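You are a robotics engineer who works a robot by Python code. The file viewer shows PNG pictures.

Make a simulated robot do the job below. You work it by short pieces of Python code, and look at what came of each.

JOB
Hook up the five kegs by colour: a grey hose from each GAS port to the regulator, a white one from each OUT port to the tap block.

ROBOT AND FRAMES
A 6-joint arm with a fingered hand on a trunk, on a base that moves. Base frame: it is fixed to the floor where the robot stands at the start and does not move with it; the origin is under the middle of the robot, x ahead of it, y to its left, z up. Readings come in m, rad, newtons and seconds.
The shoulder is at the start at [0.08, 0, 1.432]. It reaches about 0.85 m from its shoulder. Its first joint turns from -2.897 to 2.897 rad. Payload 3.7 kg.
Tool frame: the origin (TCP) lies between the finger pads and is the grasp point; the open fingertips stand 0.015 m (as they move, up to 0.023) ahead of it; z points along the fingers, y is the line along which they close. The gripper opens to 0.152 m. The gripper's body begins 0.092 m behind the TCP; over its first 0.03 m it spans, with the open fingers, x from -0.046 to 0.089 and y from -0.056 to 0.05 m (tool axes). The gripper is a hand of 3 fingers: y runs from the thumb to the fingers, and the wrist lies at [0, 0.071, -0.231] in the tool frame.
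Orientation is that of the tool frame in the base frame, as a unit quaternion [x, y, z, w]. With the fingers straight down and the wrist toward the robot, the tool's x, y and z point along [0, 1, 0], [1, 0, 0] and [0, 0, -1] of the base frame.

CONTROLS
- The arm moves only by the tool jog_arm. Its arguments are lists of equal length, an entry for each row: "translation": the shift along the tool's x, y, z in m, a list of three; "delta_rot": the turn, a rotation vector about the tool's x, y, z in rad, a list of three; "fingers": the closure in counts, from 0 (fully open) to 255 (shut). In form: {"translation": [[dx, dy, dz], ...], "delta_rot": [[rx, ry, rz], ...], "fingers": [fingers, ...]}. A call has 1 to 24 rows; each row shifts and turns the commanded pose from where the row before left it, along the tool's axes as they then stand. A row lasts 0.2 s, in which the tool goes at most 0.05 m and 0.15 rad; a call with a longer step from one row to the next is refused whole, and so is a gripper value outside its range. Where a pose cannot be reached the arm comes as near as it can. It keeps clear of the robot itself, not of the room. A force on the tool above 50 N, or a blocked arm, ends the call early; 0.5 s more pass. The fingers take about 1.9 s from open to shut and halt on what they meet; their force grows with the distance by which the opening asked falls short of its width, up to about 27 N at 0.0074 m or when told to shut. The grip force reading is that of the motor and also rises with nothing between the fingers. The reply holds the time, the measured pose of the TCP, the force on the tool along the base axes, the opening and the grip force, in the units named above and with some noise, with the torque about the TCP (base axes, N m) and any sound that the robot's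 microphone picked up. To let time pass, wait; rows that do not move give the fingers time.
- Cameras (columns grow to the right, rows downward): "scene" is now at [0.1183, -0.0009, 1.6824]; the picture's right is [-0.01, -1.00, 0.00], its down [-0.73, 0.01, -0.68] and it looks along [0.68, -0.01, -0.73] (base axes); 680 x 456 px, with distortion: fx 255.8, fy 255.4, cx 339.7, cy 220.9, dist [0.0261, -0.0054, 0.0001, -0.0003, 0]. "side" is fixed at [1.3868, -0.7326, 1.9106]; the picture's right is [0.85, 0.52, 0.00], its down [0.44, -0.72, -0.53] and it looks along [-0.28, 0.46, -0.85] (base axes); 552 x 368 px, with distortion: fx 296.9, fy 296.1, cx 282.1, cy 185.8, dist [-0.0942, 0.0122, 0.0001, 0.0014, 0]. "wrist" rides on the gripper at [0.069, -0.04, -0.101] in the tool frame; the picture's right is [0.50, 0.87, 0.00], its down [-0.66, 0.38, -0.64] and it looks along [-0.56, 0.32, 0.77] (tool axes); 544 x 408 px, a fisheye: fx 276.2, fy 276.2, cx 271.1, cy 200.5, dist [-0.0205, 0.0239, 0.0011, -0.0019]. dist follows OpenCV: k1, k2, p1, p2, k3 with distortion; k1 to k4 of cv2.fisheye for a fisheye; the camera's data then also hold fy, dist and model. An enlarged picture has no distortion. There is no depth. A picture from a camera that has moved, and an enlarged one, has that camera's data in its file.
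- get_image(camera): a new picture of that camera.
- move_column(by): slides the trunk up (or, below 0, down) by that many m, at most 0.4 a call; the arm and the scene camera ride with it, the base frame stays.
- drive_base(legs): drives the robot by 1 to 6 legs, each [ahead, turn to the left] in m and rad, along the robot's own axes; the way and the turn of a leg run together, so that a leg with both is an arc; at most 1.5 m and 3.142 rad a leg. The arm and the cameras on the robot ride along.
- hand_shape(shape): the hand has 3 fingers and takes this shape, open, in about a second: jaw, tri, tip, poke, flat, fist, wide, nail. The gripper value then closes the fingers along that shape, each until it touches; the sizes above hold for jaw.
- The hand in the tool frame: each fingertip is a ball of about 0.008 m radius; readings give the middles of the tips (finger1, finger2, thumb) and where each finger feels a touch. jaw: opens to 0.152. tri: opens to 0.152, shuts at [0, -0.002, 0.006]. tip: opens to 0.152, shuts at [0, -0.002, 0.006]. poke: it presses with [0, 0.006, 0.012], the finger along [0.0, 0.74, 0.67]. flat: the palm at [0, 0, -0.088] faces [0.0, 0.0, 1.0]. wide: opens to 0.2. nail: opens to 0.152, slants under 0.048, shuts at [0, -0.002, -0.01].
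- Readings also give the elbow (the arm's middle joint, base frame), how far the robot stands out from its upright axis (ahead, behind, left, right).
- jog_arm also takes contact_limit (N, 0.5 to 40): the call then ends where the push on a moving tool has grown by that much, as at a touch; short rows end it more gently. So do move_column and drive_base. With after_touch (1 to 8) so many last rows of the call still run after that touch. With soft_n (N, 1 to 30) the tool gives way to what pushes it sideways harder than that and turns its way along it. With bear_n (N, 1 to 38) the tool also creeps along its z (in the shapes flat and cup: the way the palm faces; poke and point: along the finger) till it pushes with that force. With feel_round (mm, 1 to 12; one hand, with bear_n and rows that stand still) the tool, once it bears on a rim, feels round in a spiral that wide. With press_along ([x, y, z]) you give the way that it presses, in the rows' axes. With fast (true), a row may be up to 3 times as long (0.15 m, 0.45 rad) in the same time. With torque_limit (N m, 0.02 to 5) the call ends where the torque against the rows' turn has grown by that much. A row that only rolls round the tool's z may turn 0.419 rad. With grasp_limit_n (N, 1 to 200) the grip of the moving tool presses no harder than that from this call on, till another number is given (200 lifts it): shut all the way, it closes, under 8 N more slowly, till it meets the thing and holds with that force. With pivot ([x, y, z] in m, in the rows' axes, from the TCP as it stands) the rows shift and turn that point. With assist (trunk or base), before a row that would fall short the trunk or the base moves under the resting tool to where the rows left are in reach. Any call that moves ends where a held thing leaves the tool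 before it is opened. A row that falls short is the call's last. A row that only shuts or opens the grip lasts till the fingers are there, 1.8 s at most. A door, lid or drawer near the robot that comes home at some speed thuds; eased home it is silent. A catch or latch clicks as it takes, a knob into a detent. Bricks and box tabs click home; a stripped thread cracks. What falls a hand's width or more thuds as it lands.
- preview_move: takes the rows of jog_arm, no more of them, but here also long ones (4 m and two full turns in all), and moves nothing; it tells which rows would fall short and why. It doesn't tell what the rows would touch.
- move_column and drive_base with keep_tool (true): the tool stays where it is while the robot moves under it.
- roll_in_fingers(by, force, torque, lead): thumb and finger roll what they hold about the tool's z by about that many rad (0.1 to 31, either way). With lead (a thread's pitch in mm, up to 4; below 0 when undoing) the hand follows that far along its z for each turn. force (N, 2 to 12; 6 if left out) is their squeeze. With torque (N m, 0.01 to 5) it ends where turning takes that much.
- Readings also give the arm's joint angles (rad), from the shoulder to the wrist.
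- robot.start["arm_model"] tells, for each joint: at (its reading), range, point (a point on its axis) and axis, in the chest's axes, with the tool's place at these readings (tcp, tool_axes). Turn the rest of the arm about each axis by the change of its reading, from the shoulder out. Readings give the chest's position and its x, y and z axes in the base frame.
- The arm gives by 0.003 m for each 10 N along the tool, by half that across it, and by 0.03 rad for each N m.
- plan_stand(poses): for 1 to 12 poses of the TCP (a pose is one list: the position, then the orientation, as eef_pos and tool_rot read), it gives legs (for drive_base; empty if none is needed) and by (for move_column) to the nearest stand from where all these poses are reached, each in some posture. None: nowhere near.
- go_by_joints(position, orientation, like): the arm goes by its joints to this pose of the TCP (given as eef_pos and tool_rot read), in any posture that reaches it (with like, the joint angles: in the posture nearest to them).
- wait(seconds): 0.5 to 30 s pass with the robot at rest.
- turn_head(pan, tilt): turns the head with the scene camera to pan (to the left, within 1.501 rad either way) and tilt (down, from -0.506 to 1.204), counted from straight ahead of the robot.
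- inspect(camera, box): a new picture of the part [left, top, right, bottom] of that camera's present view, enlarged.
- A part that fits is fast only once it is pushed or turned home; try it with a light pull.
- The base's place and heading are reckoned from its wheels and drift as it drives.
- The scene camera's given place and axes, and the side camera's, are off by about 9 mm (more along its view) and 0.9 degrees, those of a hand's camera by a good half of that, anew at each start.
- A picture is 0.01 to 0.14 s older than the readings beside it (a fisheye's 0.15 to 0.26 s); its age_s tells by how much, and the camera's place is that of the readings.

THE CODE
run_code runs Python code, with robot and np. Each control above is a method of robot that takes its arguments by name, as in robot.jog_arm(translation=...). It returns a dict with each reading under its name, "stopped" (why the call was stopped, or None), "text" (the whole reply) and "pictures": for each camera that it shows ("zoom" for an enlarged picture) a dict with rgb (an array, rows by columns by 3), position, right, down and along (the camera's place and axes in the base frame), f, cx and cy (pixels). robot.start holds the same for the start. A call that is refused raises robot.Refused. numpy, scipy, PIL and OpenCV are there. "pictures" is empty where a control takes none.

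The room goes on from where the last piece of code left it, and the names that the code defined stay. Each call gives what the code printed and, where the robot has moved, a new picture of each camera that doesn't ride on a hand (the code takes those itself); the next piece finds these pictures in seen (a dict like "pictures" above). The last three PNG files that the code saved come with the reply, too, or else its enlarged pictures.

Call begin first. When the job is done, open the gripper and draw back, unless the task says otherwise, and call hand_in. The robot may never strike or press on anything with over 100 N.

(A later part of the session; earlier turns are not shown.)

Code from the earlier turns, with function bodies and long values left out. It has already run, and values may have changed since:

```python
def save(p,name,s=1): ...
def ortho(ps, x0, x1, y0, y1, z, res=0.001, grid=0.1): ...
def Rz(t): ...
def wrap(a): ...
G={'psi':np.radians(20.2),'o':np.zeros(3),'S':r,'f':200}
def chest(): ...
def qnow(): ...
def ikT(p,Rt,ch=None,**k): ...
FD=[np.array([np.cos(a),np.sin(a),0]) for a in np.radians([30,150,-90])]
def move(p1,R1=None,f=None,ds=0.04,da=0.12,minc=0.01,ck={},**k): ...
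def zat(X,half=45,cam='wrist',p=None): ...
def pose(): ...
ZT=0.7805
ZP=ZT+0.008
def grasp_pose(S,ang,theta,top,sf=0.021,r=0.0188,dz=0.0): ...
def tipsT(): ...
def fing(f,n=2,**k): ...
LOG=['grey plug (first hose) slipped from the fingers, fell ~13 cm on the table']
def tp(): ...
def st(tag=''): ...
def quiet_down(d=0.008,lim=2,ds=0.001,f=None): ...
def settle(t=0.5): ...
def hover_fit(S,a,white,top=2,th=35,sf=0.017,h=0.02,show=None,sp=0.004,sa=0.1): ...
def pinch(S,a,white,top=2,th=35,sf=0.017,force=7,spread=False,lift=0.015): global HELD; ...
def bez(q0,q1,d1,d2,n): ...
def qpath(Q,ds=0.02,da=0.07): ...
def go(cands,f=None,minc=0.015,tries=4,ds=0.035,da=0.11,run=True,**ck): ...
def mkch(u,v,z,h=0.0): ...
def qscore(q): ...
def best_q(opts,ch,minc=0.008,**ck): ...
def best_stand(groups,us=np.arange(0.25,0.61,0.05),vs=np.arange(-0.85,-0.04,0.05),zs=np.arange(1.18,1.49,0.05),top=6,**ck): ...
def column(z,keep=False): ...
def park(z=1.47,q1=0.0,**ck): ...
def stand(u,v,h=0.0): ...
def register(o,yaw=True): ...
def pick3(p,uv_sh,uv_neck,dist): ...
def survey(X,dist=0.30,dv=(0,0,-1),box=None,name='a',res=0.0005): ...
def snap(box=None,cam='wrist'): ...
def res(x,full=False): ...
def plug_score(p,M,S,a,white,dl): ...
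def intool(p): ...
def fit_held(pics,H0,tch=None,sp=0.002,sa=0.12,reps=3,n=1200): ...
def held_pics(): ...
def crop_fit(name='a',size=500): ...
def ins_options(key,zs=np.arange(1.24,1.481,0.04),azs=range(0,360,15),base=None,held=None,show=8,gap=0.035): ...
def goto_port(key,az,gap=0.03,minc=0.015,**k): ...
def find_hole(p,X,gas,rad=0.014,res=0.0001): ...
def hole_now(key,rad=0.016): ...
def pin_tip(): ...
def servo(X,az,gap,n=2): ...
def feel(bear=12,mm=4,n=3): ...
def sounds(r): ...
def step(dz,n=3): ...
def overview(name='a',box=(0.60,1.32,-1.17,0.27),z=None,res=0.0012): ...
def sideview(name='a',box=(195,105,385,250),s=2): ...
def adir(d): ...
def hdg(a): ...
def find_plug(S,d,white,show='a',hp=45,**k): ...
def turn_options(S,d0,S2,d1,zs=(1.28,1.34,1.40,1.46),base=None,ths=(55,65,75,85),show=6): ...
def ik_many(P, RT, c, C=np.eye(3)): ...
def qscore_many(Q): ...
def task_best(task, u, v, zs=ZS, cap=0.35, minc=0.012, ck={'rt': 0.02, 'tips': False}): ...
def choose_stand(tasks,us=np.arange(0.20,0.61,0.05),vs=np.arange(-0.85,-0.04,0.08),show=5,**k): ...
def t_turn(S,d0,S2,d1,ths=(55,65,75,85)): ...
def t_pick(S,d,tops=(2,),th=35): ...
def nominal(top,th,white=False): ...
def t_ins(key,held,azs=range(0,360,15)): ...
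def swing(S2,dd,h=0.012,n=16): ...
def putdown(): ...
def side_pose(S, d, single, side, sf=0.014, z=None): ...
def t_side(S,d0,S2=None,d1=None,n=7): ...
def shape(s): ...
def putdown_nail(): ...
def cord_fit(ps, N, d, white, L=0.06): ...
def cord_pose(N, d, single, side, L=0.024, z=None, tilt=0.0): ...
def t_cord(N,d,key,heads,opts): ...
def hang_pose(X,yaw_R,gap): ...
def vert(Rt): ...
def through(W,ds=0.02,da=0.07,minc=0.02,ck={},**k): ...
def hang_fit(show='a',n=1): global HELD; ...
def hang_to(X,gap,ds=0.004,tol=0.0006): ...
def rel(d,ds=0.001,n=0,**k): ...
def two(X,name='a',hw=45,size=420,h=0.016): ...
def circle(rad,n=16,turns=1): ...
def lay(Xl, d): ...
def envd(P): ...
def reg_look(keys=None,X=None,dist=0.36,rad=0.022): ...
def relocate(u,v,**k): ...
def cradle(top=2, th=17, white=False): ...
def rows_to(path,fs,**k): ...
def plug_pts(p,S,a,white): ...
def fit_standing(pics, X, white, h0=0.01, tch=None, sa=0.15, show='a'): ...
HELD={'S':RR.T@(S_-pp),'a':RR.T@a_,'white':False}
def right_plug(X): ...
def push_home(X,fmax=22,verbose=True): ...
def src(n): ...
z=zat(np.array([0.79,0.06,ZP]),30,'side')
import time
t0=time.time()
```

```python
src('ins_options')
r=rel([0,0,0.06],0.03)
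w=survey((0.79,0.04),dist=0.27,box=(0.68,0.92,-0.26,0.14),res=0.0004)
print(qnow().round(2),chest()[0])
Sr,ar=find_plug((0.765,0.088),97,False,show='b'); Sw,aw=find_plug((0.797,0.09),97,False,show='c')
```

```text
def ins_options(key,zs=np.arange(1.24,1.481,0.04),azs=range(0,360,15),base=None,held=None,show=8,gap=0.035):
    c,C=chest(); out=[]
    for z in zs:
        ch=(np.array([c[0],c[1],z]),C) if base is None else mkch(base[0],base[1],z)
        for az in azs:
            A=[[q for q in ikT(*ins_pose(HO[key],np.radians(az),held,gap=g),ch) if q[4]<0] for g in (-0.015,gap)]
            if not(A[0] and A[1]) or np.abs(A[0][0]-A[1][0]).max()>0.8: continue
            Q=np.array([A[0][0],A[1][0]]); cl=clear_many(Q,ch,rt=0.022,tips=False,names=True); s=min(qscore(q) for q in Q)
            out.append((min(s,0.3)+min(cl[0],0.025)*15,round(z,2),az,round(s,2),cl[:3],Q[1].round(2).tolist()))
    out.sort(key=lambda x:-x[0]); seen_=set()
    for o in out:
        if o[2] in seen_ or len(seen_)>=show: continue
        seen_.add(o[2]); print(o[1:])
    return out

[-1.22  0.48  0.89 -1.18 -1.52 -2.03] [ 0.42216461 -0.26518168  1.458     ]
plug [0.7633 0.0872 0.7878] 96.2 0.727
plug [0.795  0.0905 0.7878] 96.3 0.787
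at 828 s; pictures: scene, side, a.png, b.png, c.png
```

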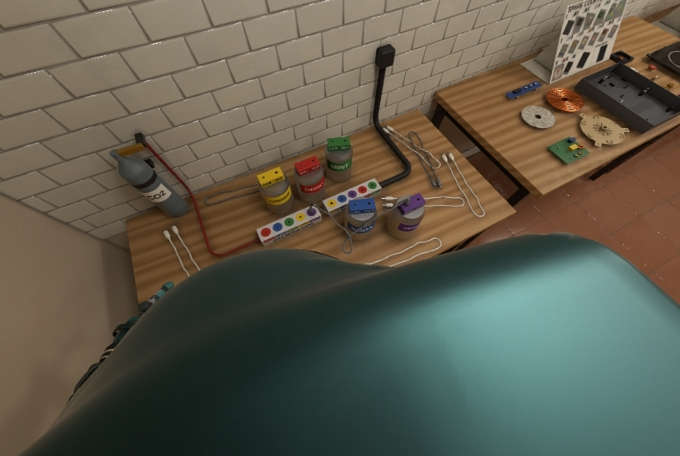

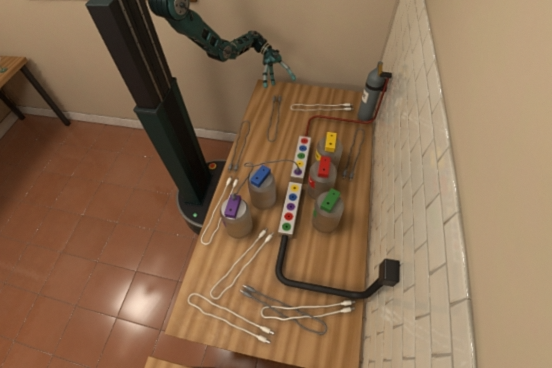

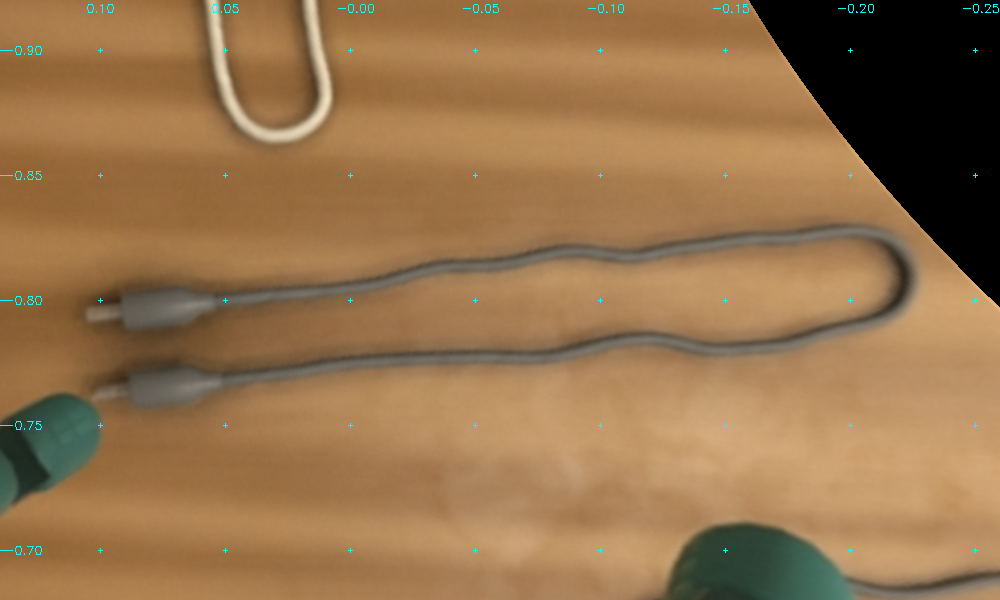

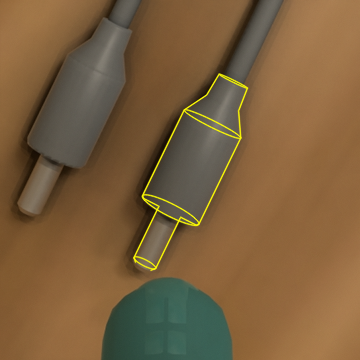

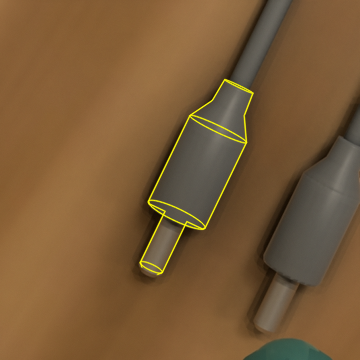

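```python
o=ins_options('regY',held=cradle(2,17),show=12)
def to_hover(S,a,top=2,th=35,sf=0.017,h=0.06,minc=0.012):
    p,Rt=grasp_pose(S,np.arctan2(a[1],a[0]),np.radians(th),top,sf=sf)
    c=[q for q in ikT(p+[0,0,h],Rt) if q[4]<0]; print('hover q',[q.round(2).tolist() for q in c])
    if G['f']!=203: fing(203)
    r=go(c,rt=0.024,minc=minc); settle(); return r
fing(203); column(1.34)
to_hover(Sr,ar)
Sr,ar,_=hover_fit(Sr,ar,False,show='a')
Sw,aw=find_plug(Sw,hdg(aw),False,show='b',hp=90,sp=0.003,sa=0.08)
```

```text
(np.float64(1.44), 210, np.float64(0.12), (0.0251, 'kegR', 'f2k1'), [0.26, 0.6, 0.96, -0.29, -1.85, -0.81])
(np.float64(1.44), 225, np.float64(0.11), (0.0254, 'plugregP', 'tm'), [0.26, 0.6, 0.96, -0.35, -1.76, -1.06])
(np.float64(1.4), 240, np.float64(0.2), (0.0136, 'plugregP', 'tm'), [0.26, 0.59, 1.12, -0.4, -1.81, -1.37])
(np.float64(1.44), 195, np.float64(0.1), (0.0185, 'plugregP', 'f2m'), [0.26, 0.6, 0.97, -0.2, -1.91, -0.54])
(np.float64(1.36), 285, np.float64(0.37), (0.0042, 'plugregP', 'tm'), [0.26, 0.62, 1.23, -0.35, -1.64, -2.14])
(np.float64(1.32), 300, np.float64(0.32), (0.0037, 'kegR', 'tb'), [0.26, 0.65, 1.33, -0.29, -1.69, -2.41])
(np.float64(1.4), 255, np.float64(0.3), (0.0031, 'plugregP', 'tm'), [0.26, 0.6, 1.11, -0.41, -1.71, -1.61])
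(np.float64(1.4), 270, np.float64(0.3), (-0.0016, 'plugregP', 'tm'), [0.26, 0.6, 1.11, -0.39, -1.6, -1.85])
(np.float64(1.4), 105, np.float64(0.11), (0.0103, 'kegY', 'f1k1'), [0.25, 0.59, 1.13, 0.37, -1.9, 1.16])
(np.float64(1.32), 315, np.float64(0.36), (-0.0023, 'kegR', 'tb'), [0.26, 0.65, 1.33, -0.2, -1.63, -2.65])
(np.float64(1.44), 135, np.float64(0.11), (0.0106, 'kegY', 'f1k1'), [0.25, 0.6, 0.97, 0.22, -1.9, 0.59])
(np.float64(1.44), 150, np.float64(0.06), (0.0132, 'plugregP', 'f2m'), [0.25, 0.59, 0.97, 0.12, -1.95, 0.31])
hover q [[-0.34, 0.05, 1.4, 1.69, -1.34, 1.42]]
plug [0.757  0.0871 0.7893] 100.0 0.671
plug [0.7952 0.091  0.7895] 96.7 0.529
at 845 s; pictures: scene, side, a.png, b.png
```

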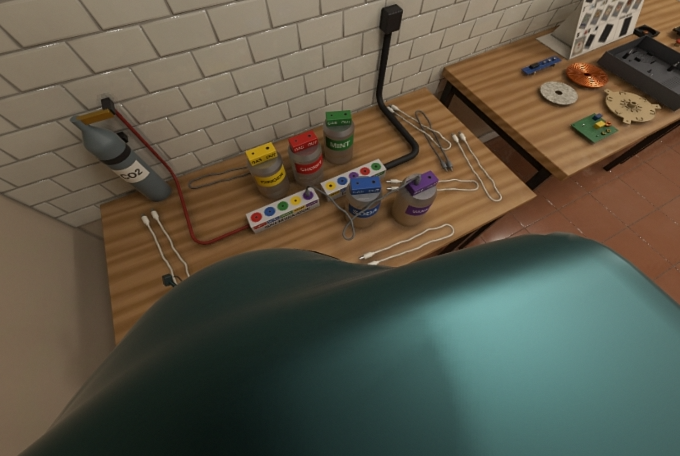

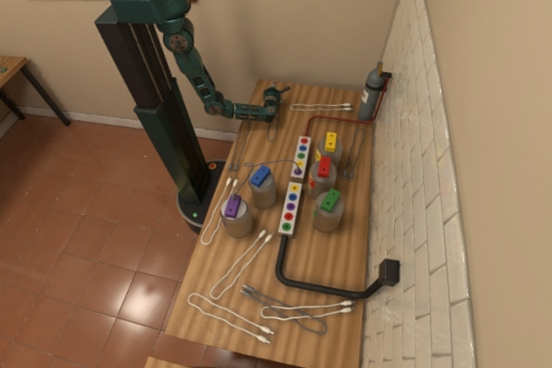

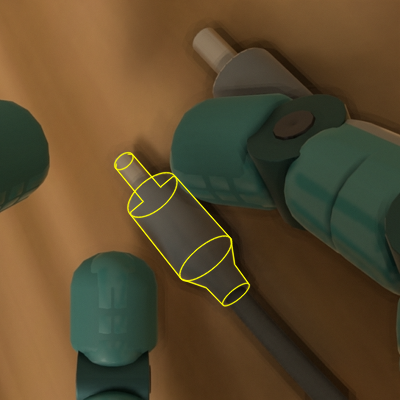

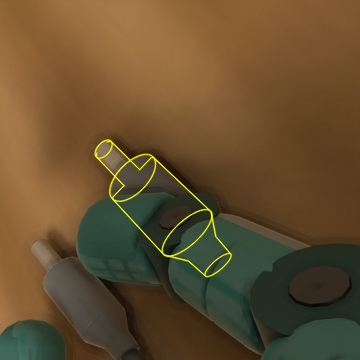

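```python
G['top']=2; st('hover'); print(tipsT().round(4)); print(qnow().round(2),chest()[0])
z=zat(np.array([0.78,0.06,ZP]),30,'side'); save(z,'a'); w=snap(); save(w,'b')
Sr,ar=find_plug(Sr,hdg(ar),False,show=None,hp=90,sp=0.003,sa=0.08)
```

```text
hover z 0.8198 tipz [0.8066 0.8067 0.8355] r [0.0234 0.0237 0.0236] tz [0.006  0.0058 0.0063] [False, False, False] chord None 0.0324 0.0 [0.5, 0.1, -0.3]
[[0.7859 0.0713 0.8066]
 [0.7454 0.0671 0.8067]
 [0.7638 0.0897 0.8355]]
[-0.34  0.09  1.19  1.74 -1.35  1.24] [ 0.42229221 -0.26512072  1.3406    ]
plug [0.7569 0.0871 0.7892] 100.0 0.673
at 845 s; pictures: a.png, b.png
```

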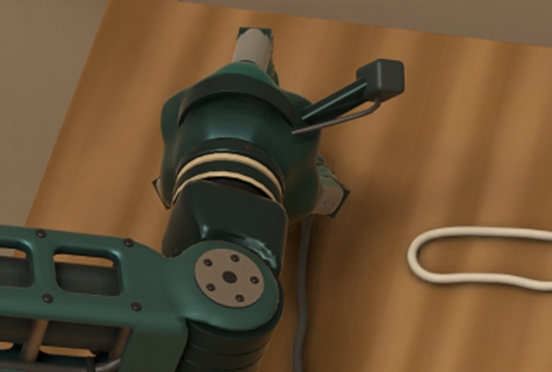

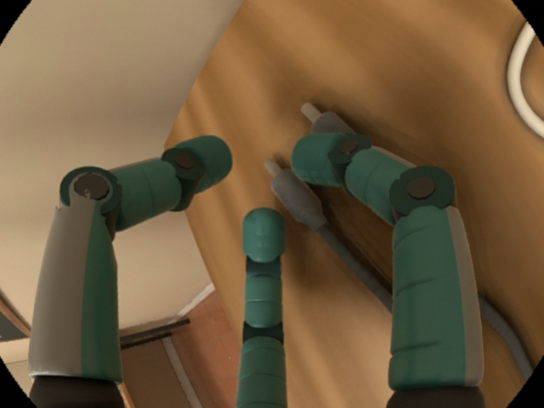

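```python
pinch(Sr,ar,False,top=2,th=35,sf=0.018,force=6,lift=0.02)
pics=held_pics(); H=fit_held(pics[:1],HELD,tp()); crop_fit('a'); print(HELD)
Sw,aw=find_plug(Sw,hdg(aw),False,show='b',hp=90,sp=0.004,sa=0.1)
```

```text
203 z 0.8129 tipz [0.7996 0.7999 0.8287] r [0.0234 0.0237 0.0236] tz [0.006  0.0058 0.0063] [True, False, False] chord None 0.0319 0.2 [-0.4, -1.4, 0.9]
214 z 0.8109 tipz [0.7993 0.7997 0.8237] r [0.0209 0.0206 0.02  ] tz [0.006  0.0056 0.0064] [True, False, False] chord None 0.0246 0.1 [-0.4, -0.3, 1.8]
221 z 0.8105 tipz [0.7995 0.7988 0.8221] r [0.0177 0.0188 0.0182] tz [0.0062 0.0064 0.0058] [True, False, False] chord None 0.0189 0.1 [0.5, 0.3, 1.1]
pressed z 0.8104 tipz [0.8038 0.8045 0.8116] r [0.0082 0.008  0.0057] tz [0.0062 0.0057 0.006 ] [False, False, False] chord None 0.0 5.8 [0.3, 0.6, 1.3]
lifted z 0.8296 tipz [0.8231 0.8237 0.8309] r [0.0082 0.008  0.0057] tz [0.0062 0.0057 0.006 ] [False, False, False] chord None 0.0 6.0 [0.5, 0.4, 0.3]
held [-2.6  4.3 26.4] [-0.218 -0.729  0.649] th 49.6 score 0.356 off []
{'S': array([-0.00104024,  0.00730567,  0.02792116]), 'a': array([ 0.00226514, -0.56765262,  0.82326507]), 'white': False}
plug [0.7951 0.0918 0.7888] 96.2 0.755
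at 857 s; pictures: scene, side, a.png, b.png
```

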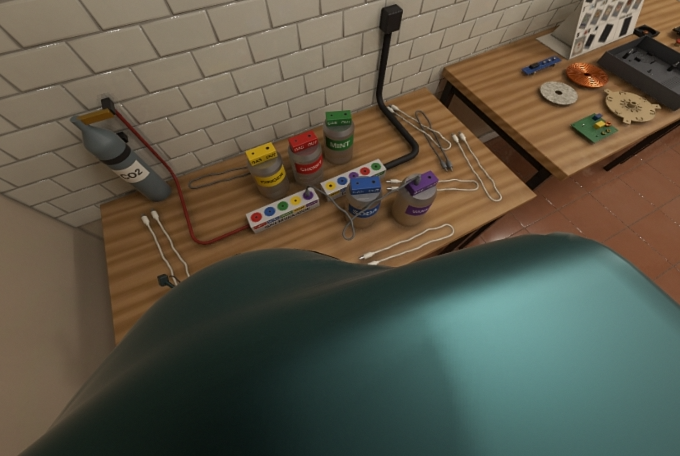

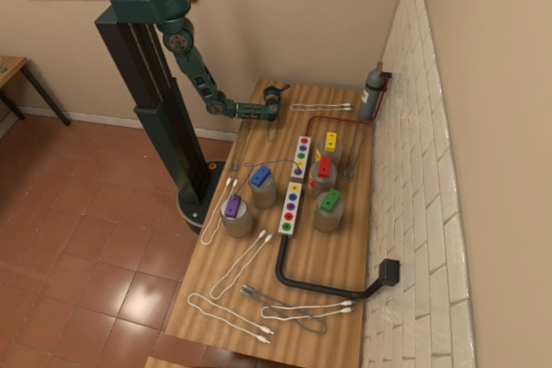

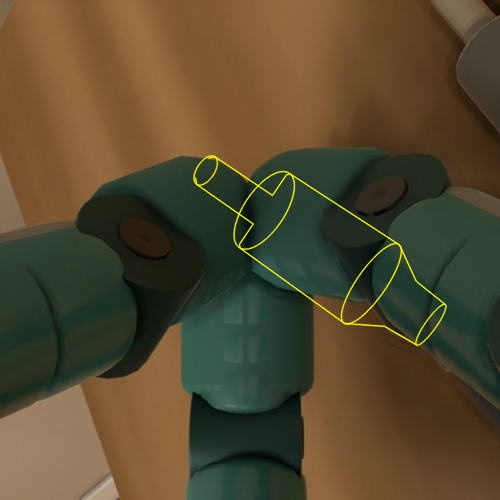

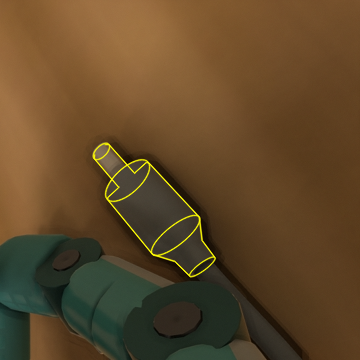

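```python
fing(203); rel([0,0,0.015],0.01); settle()
w=snap(); save(w,'a',1.5)
Sr2,ar2=find_plug(Sr,hdg(ar),False,show='b',hp=90,sp=0.004,sa=0.1)
print(tipsT().round(4)); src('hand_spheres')
```

```text
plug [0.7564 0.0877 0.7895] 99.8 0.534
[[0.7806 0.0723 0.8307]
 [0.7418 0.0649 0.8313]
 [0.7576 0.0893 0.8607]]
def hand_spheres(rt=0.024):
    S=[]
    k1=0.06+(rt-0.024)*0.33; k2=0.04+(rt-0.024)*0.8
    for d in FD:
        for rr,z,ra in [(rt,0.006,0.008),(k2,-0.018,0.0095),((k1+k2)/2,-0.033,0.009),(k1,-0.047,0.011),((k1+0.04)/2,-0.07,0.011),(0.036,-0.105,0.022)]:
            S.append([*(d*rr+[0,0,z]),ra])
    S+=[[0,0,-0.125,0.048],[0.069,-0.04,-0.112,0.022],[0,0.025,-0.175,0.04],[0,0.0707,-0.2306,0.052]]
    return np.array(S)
at 860 s; pictures: scene, side, a.png, b.png
```

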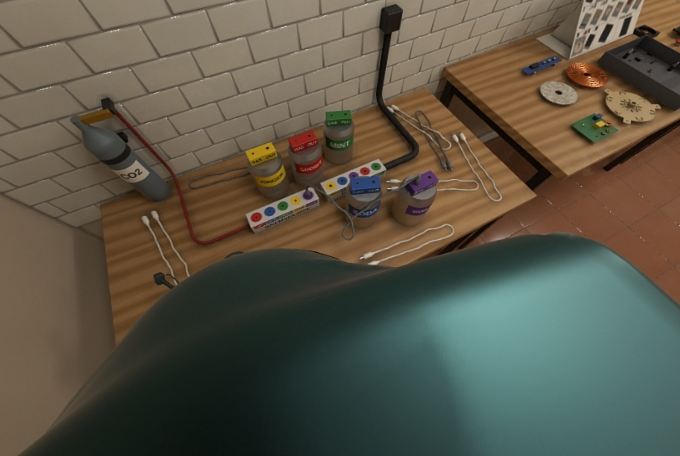

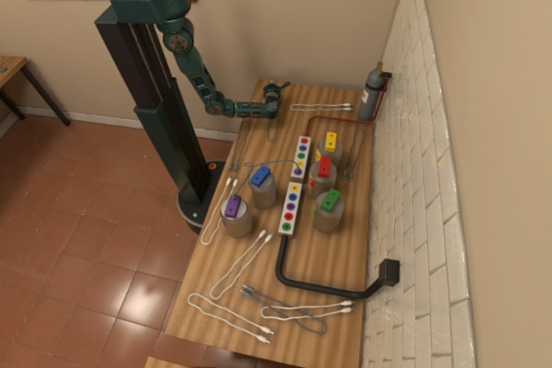

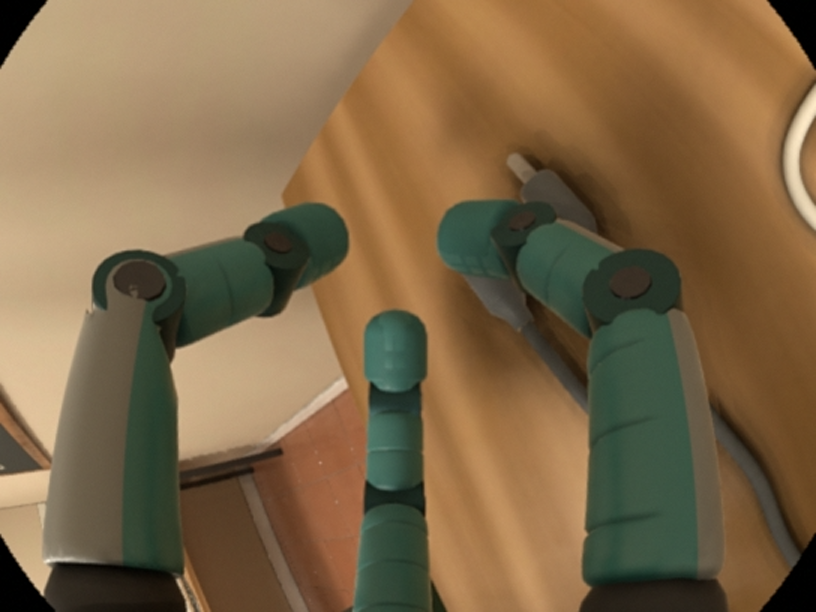

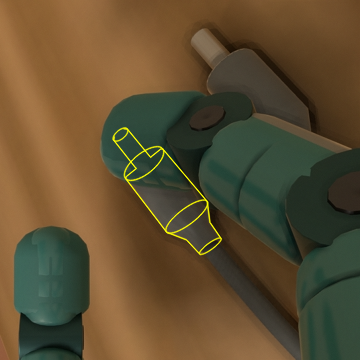

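```python
def pinch2(S,a,white,top=2,th=35,sf=0.018,force=6,spread=0,lift=0.02):
    global HELD
    G['top']=top
    p,Rt=grasp_pose(S,np.arctan2(a[1],a[0]),np.radians(th),top,sf=sf)
    if G['f']!=203: fing(203)
    move(p+[0,0,0.019],Rt,minc=-1,ds=0.006); settle()
    if spread:
        quiet_down(0.008,1.5,0.002); st('spread'); fing(spread); fing(203); move(p+[0,0,0.012],Rt,minc=-1)
    quiet_down(pose()[0][2]-p[2]+0.002,2,0.002); st('203')
    lo=[i for i in range(3) if i!=top]
    if tipsT()[lo,2].min()>ZT+0.0115: print('BLOCKED'); return False
    fing(214); quiet_down(0.008,2); st('214')
    fing(221); quiet_down(0.005,2); st('221')
    move(pose()[0]+[0,0,-0.001],f=255,ds=0.0005,minc=-1,grasp_limit_n=force); fing(255,3)
    quiet_down(0.004,5); st('pressed')
    pp,RR=pose(); HELD={'S':RR.T@(np.array([S[0],S[1],ZP])-pp),'a':RR.T@a,'white':white}
    if lift: move(pose()[0]+[0,0,lift],ds=0.003,minc=-1); settle(); st('lifted')
    return True
ok=pinch2(Sr,ar,False,spread=150,lift=0.02)
pics=held_pics(); H=fit_held(pics[:1],HELD,tp()); crop_fit('a'); print(HELD)
w=snap(); save(w,'b',1.5)
```

```text
spread z 0.8123 tipz [0.7988 0.7993 0.8284] r [0.0233 0.0231 0.0242] tz [0.0061 0.0054 0.0062] [True, False, False] chord None 0.03 0.1 [0.6, -0.1, 0.8]
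203 z 0.8051 tipz [0.7923 0.7924 0.821 ] r [0.0233 0.0241 0.024 ] tz [0.0057 0.0055 0.0065] [True, False, False] chord None 0.0331 0.0 [-0.5, -1.2, 1.2]
BLOCKED
held [ 2.1  3.6 24.4] [ 0.013 -0.587  0.81 ] th 35.9 score 0.685 off []
{'S': array([-0.00104024,  0.00730567,  0.02792116]), 'a': array([ 0.00226514, -0.56765262,  0.82326507]), 'white': False}
at 868 s; pictures: scene, side, a.png, b.png
```

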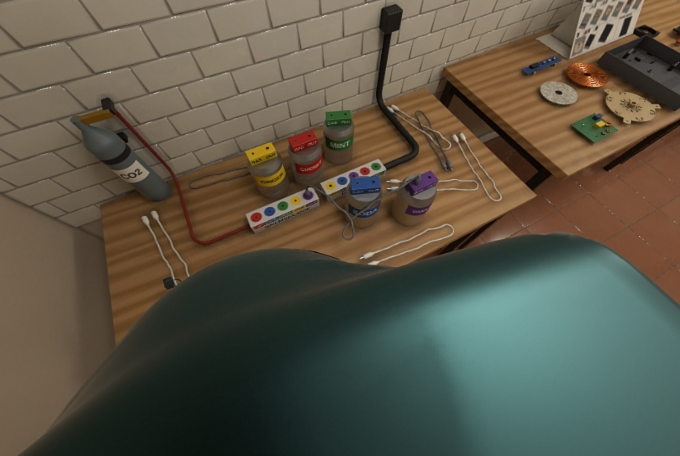

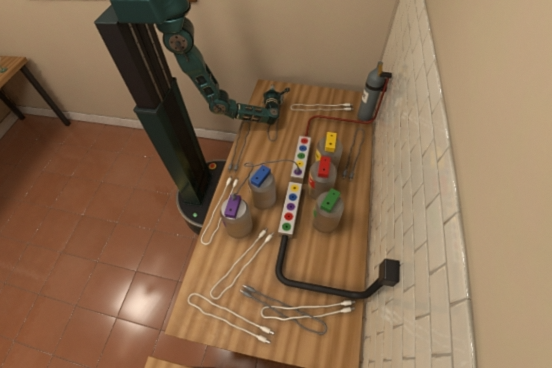

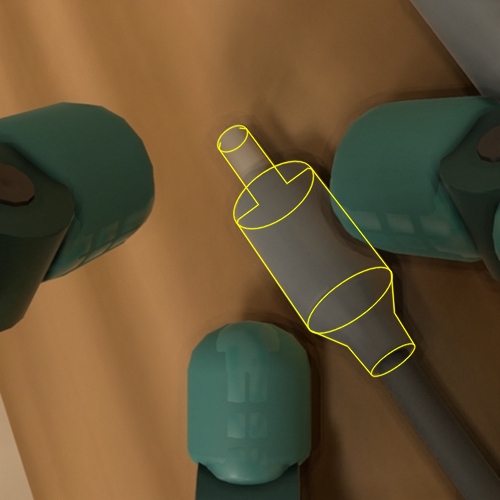

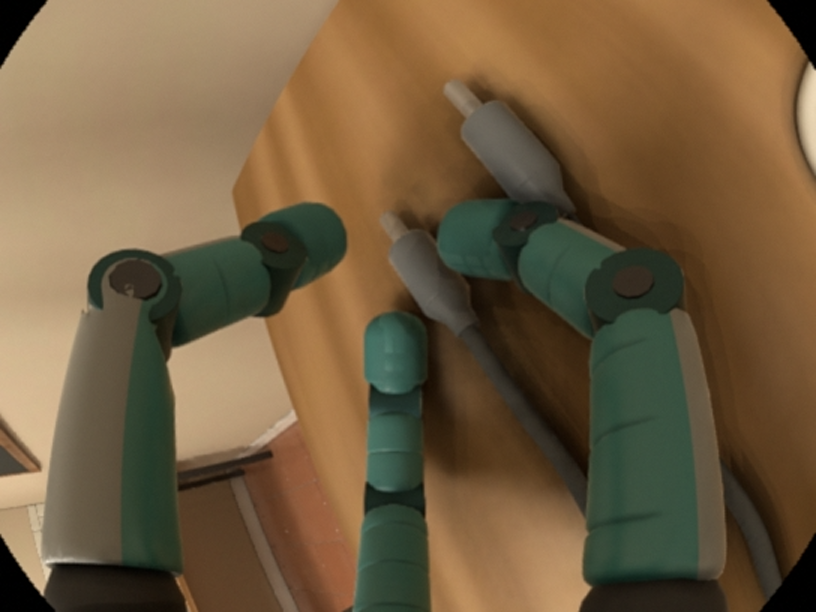

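```python
def pinch_rest(S,a,white,force=6,lift=0.02):
    global HELD
    fing(214); quiet_down(0.008,2); st('214')
    fing(221); quiet_down(0.005,2); st('221')
    move(pose()[0]+[0,0,-0.001],f=255,ds=0.0005,minc=-1,grasp_limit_n=force); fing(255,3)
    quiet_down(0.004,5); st('pressed')
    pp,RR=pose(); HELD={'S':RR.T@(np.array([S[0],S[1],ZP])-pp),'a':RR.T@a,'white':white}
    if lift: move(pose()[0]+[0,0,lift],ds=0.003,minc=-1); settle(); st('lifted')
rel([0,0,0.002]); fing(165); fing(203); quiet_down(0.009,2,0.002); st('203')
Sw,aw=find_plug(Sw+[0.008,0,0],hdg(aw),False,show='b',hp=90,sp=0.005,sa=0.15)
Sr,ar=find_plug(Sr,hdg(ar),False,show='a',hp=90,sp=0.002,sa=0.08)
print(tipsT().round(4))
```

```text
203 z 0.8023 tipz [0.7898 0.7892 0.817 ] r [0.0235 0.0233 0.0221] tz [0.0057 0.006  0.006 ] [True, False, False] chord None 0.03 0.1 [-0.8, 0.0, 0.8]
plug [0.818  0.0946 0.789 ] 85.3 0.753
plug [0.7593 0.0878 0.7888] 100.1 0.713
[[0.7812 0.0724 0.7898]
 [0.741  0.0654 0.7892]
 [0.7574 0.0879 0.817 ]]
at 873 s; pictures: scene, side, b.png, a.png
```

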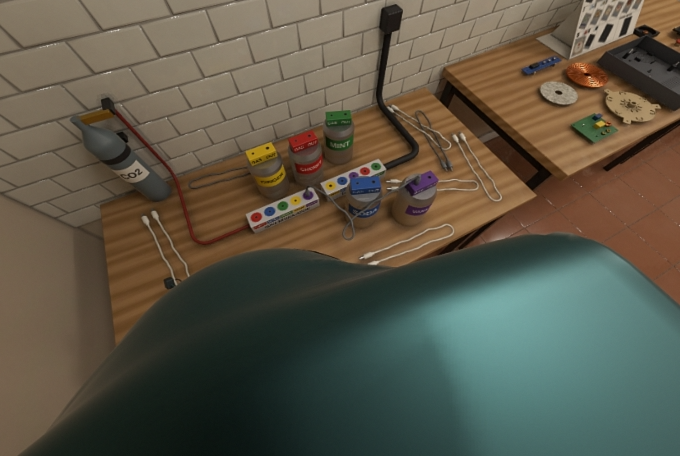

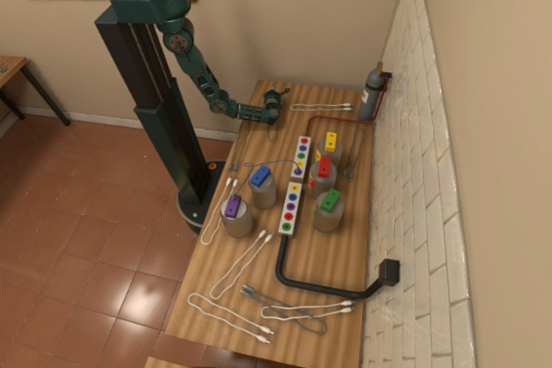

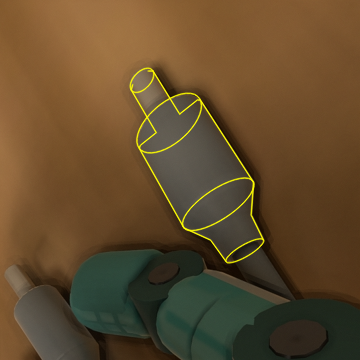

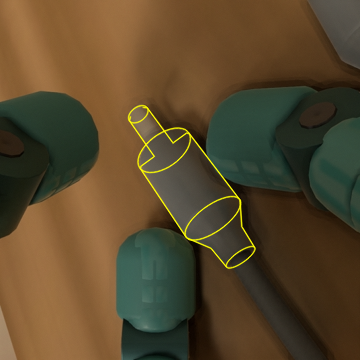

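```python
pinch_rest(Sr,ar,False,force=6,lift=0.02)
pics=held_pics(); H=fit_held(pics[:1],HELD,tp()); crop_fit('a'); print(HELD)
Sw,aw=find_plug(Sw,hdg(aw),False,show='b',hp=90,sp=0.003,sa=0.1)
save(snap(),'c',1.3)
```

```text
214 z 0.8012 tipz [0.7899 0.7891 0.8144] r [0.0209 0.0207 0.021 ] tz [0.0053 0.0063 0.007 ] [False, False, False] chord None 0.0243 0.1 [1.0, -0.2, -0.3]
221 z 0.8012 tipz [0.7904 0.7904 0.8131] r [0.0181 0.0178 0.0184] tz [0.0065 0.0064 0.0055] [False, True, False] chord None 0.021 0.1 [-0.3, 0.4, -0.8]
pressed z 0.7994 tipz [0.7897 0.7906 0.8013] r [0.016  0.0139 0.0063] tz [0.0051 0.0051 0.0058] [True, True, True] chord 15.8 0.0106 5.1 [-0.1, 0.2, 2.2]
lifted z 0.818 tipz [0.8084 0.8092 0.8191] r [0.017  0.0148 0.0054] tz [0.0053 0.005  0.0057] [True, True, True] chord 15.4 0.0096 4.3 [0.2, -0.8, -0.1]
held [ 1.6  0.5 23.7] [ 0.067 -0.569  0.82 ] th 34.9 score 0.52 off []
{'S': array([ 0.00282774, -0.00097961,  0.02060298]), 'a': array([ 0.00325045, -0.56962314,  0.82189957]), 'white': False}
plug [0.8171 0.0948 0.7883] 85.6 0.72
at 884 s; pictures: scene, side, a.png, b.png, c.png
```

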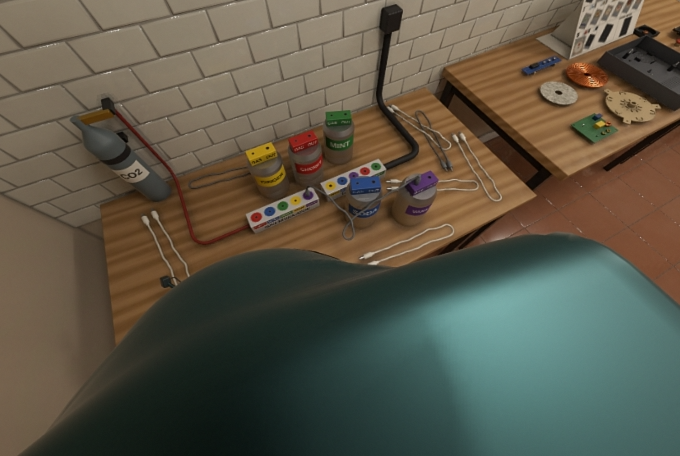

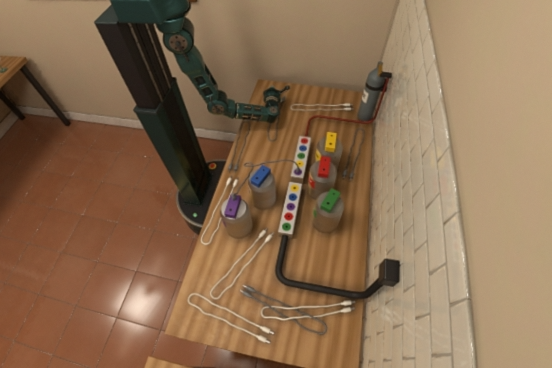

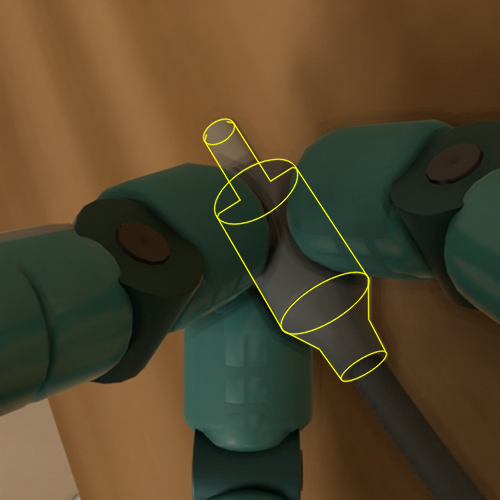

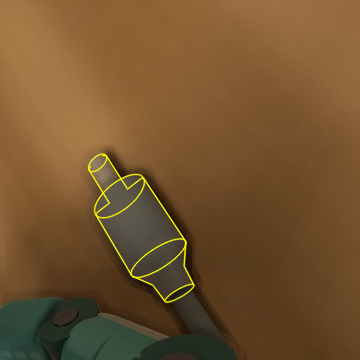

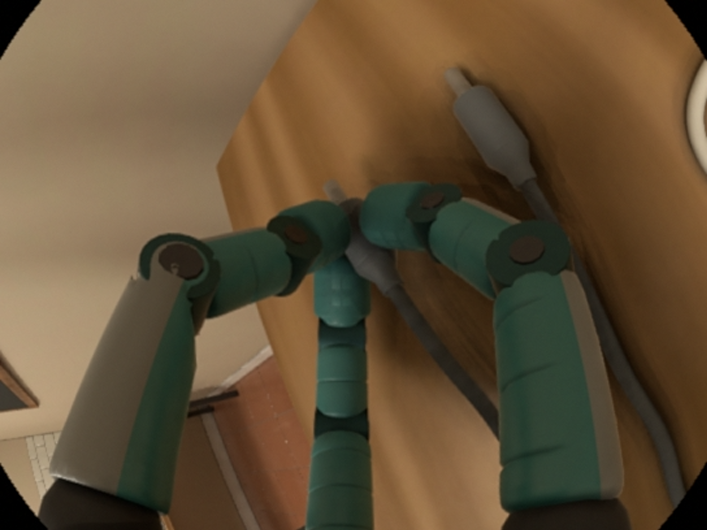

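```python
def rel_tips(H=None):
    H=H or HELD; T=np.array(G['S']['fingertips']); a=H['a']; top=G.get('top',2); n=FD[top]-a*(FD[top]@a); n/=np.linalg.norm(n); l=np.cross(n,a)
    print('tips (behind shoulder, left, up) mm',[[round(float(x)*1000,1) for x in (-(t-H['S'])@a,(t-H['S'])@l,(t-H['S'])@n)] for t in T])
def held_w(H=None):
    H=H or HELD; p,Rt=pose(); return p+Rt@H['S'],Rt@H['a']
rel_tips(H); rel_tips(HELD); print(held_w(H),held_w())
def over_pose(S2,a2,H=None,dz=0.0):
    # yaw about vertical and shift so that the held plug's shoulder is over S2, heading a2
    H=H or HELD; p,Rt=pose(); S,a=held_w(H); d=wrap(np.arctan2(a2[1],a2[0])-np.arctan2(a[1],a[0])); R1=Rz(d)@Rt
    return np.array([S2[0],S2[1],S[2]+dz])-R1@H['S'],R1
HELD={'S':(H['S']+HELD['S'])/2,'a':(H['a']+HELD['a'])/np.linalg.norm(H['a']+HELD['a']),'white':False}
rel([0,0,0.006],0.003)
p1,R1=over_pose(Sw,aw); move(p1,R1,ds=0.005,da=0.03,minc=-1); settle(); st('over'); print(held_w())
pics=held_pics(); H=fit_held(pics[:1],HELD,tp()); crop_fit('a'); rel_tips(H); print(held_w(H))
save(snap(),'c',1.3)
```

```text
tips (behind shoulder, left, up) mm [[18.4, -14.8, 3.6], [20.1, 13.1, 5.9], [11.5, 0.7, 15.2]]
tips (behind shoulder, left, up) mm [[17.7, -12.2, 1.3], [17.5, 15.8, 2.3], [9.7, 3.3, 12.1]]
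(array([0.75738079, 0.0891964 , 0.80404474]), array([-1.11861469e-01,  9.93723752e-01,  3.39911602e-04])) (array([0.75884038, 0.08773717, 0.80703551]), array([-1.75416985e-01,  9.84494166e-01, -3.45201512e-04]))
STOPPED stopped in row 5: the held thing left the tool; the commanded pose is now the measured one
over z 0.825 tipz [0.8166 0.8169 0.8259] r [0.0152 0.0139 0.003 ] tz [0.0049 0.004  0.0027] [True, True, False] chord 14.1 0.0092 6.0 [-0.2, -0.1, -0.2]
(array([0.77356514, 0.09011724, 0.81239591]), array([-0.08638929,  0.99623666, -0.00702881]))
held [ 1.1  1.1 23.8] [ 0.043 -0.688  0.724] th 43.6 score 0.491 off []
tips (behind shoulder, left, up) mm [[17.1, -13.6, 8.3], [19.0, 11.9, 9.8], [12.5, -0.1, 17.5]]
(array([0.77239661, 0.09056686, 0.81035452]), array([-0.07683171,  0.98625955,  0.14624975]))
at 889 s; pictures: scene, side, a.png, c.png
```

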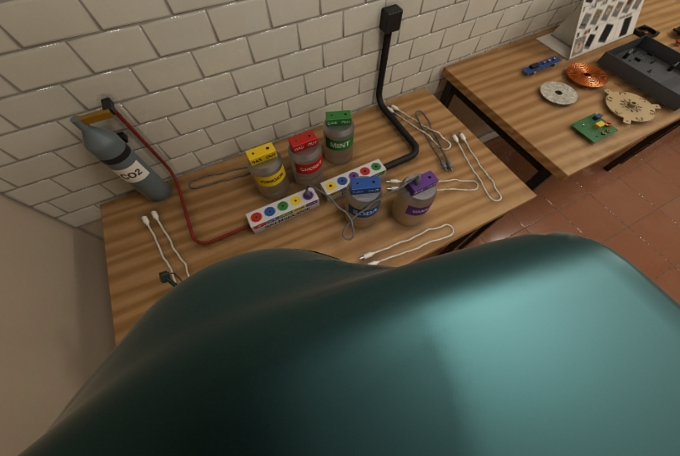

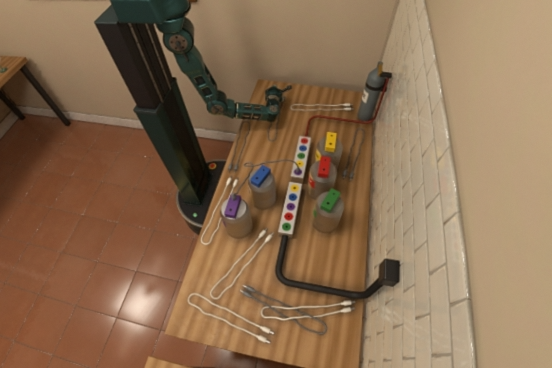

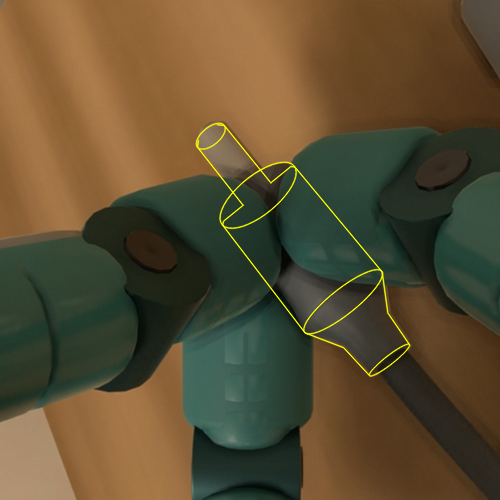

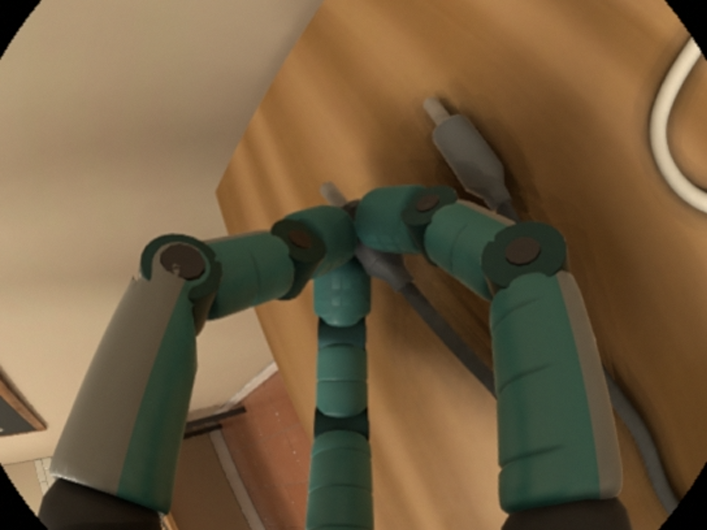

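```python
HELD=H
p1,R1=over_pose(Sw,aw,dz=0.002); move(p1,R1,ds=0.012,da=0.05,minc=-1,grasp_limit_n=3); st('over'); print(held_w())
pics=held_pics(); H=fit_held(pics[:1],HELD,tp()); crop_fit('a'); rel_tips(H); print(held_w(H))
save(snap(),'c',1.3)
```

```text
over z 0.8264 tipz [0.818  0.8189 0.8285] r [0.0152 0.0126 0.0052] tz [0.0049 0.004  0.0037] [True, True, False] chord 15.6 0.0092 2.7 [-0.1, -0.5, 0.2]
(array([0.81582019, 0.09437083, 0.8118245 ]), array([0.07993113, 0.98580657, 0.1476361 ]))
held [ 1.4  1.4 23. ] [ 0.032 -0.74   0.672] th 47.8 score 0.479 off []
tips (behind shoulder, left, up) mm [[15.8, -13.0, 9.3], [16.9, 11.3, 11.1], [8.2, 0.2, 18.7]]
(array([0.81607646, 0.09356505, 0.81206504]), array([0.06818456, 0.97314449, 0.2198651 ]))
at 893 s; pictures: scene, side, a.png, c.png
```

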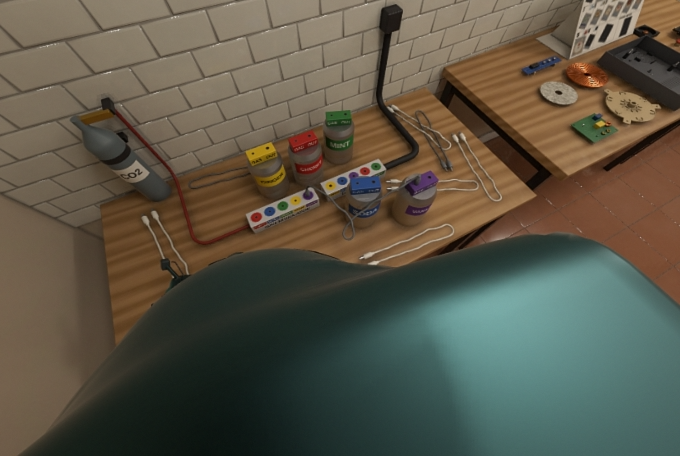

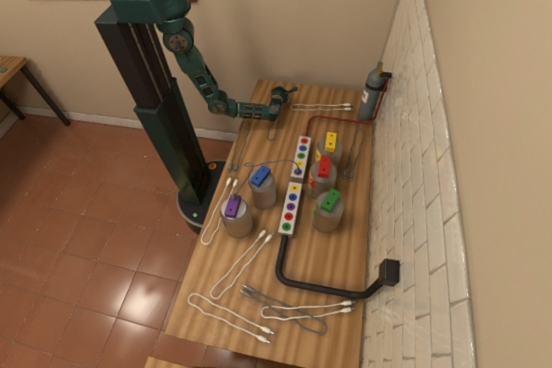

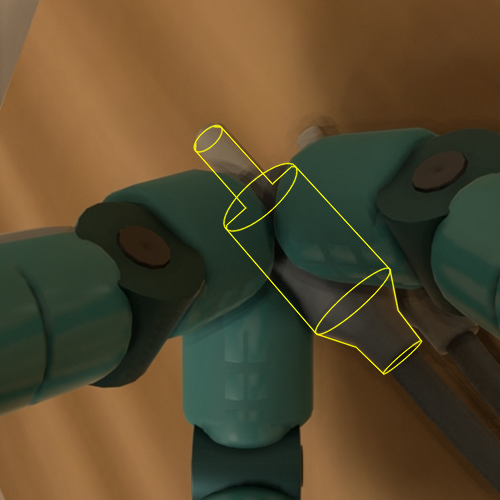

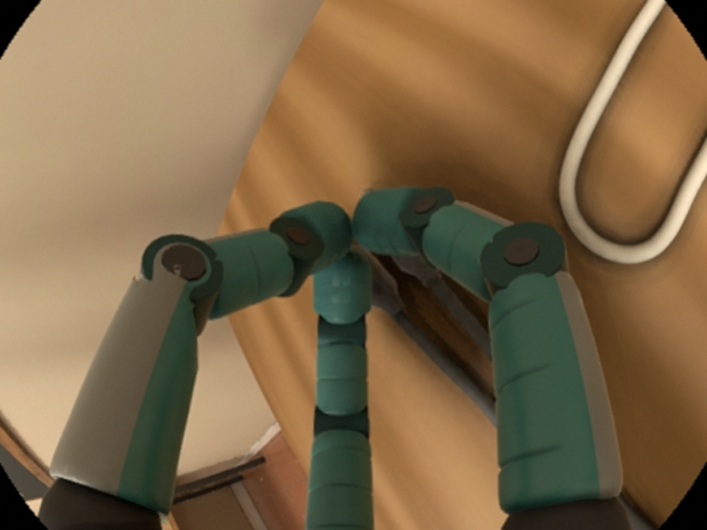

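```python
settle(); st('now'); w=snap([185,105,385,305]); save(w,'a'); s=zat(np.array([0.817,0.08,0.80]),23,'side'); save(s,'b')
```

```text
now z 0.8265 tipz [0.8176 0.8184 0.8278] r [0.011  0.0104 0.0057] tz [0.0062 0.0068 0.0059] [False, False, False] chord None 0.0003 0.1 [0.6, -0.1, -0.6]
at 894 s; pictures: scene, side, a.png, b.png
```

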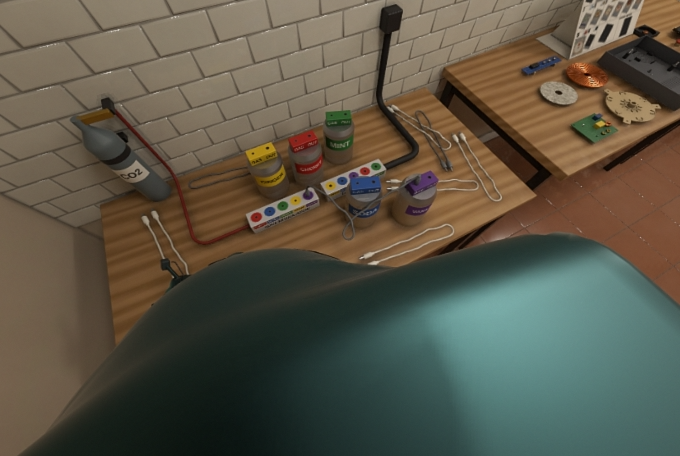

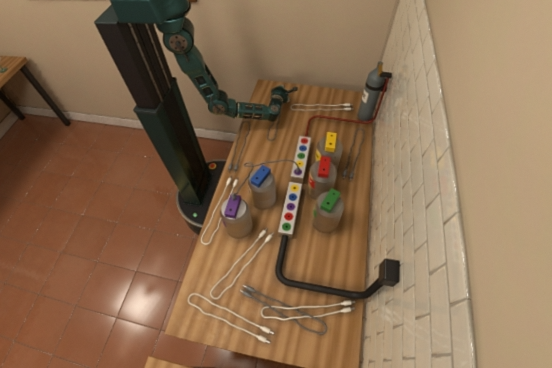

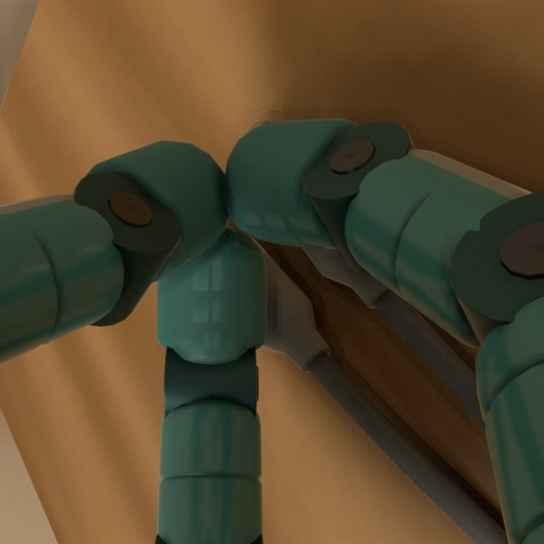

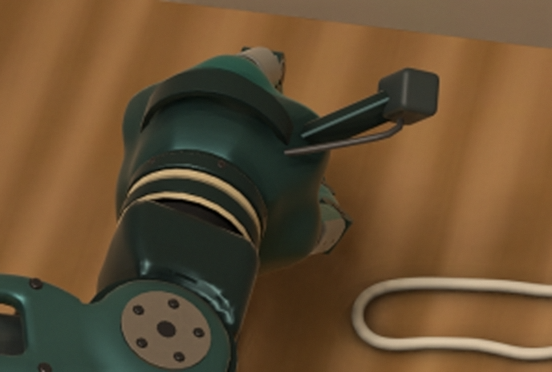

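```python
LOG.append('second grey plug crept out of a pinch and dropped ~2 cm on the table')
fing(120); rel([0,0,0.02],0.01); settle()
w=snap(); save(ortho([w],0.74,0.88,-0.06,0.14,ZP,0.00025,0.02),'c')
Sr,ar=find_plug((0.800,0.094),88,False,show='a',hp=90,sp=0.003,sa=0.1)
Sw,aw=find_plug((0.822,0.095),85,False,show='b',hp=90,sp=0.003,sa=0.1)
```

```text
plug [0.787  0.0962 0.7895] 95.7 0.675
plug [0.8155 0.095  0.7887] 86.9 0.728
at 897 s; pictures: scene, side, c.png, a.png, b.png
```

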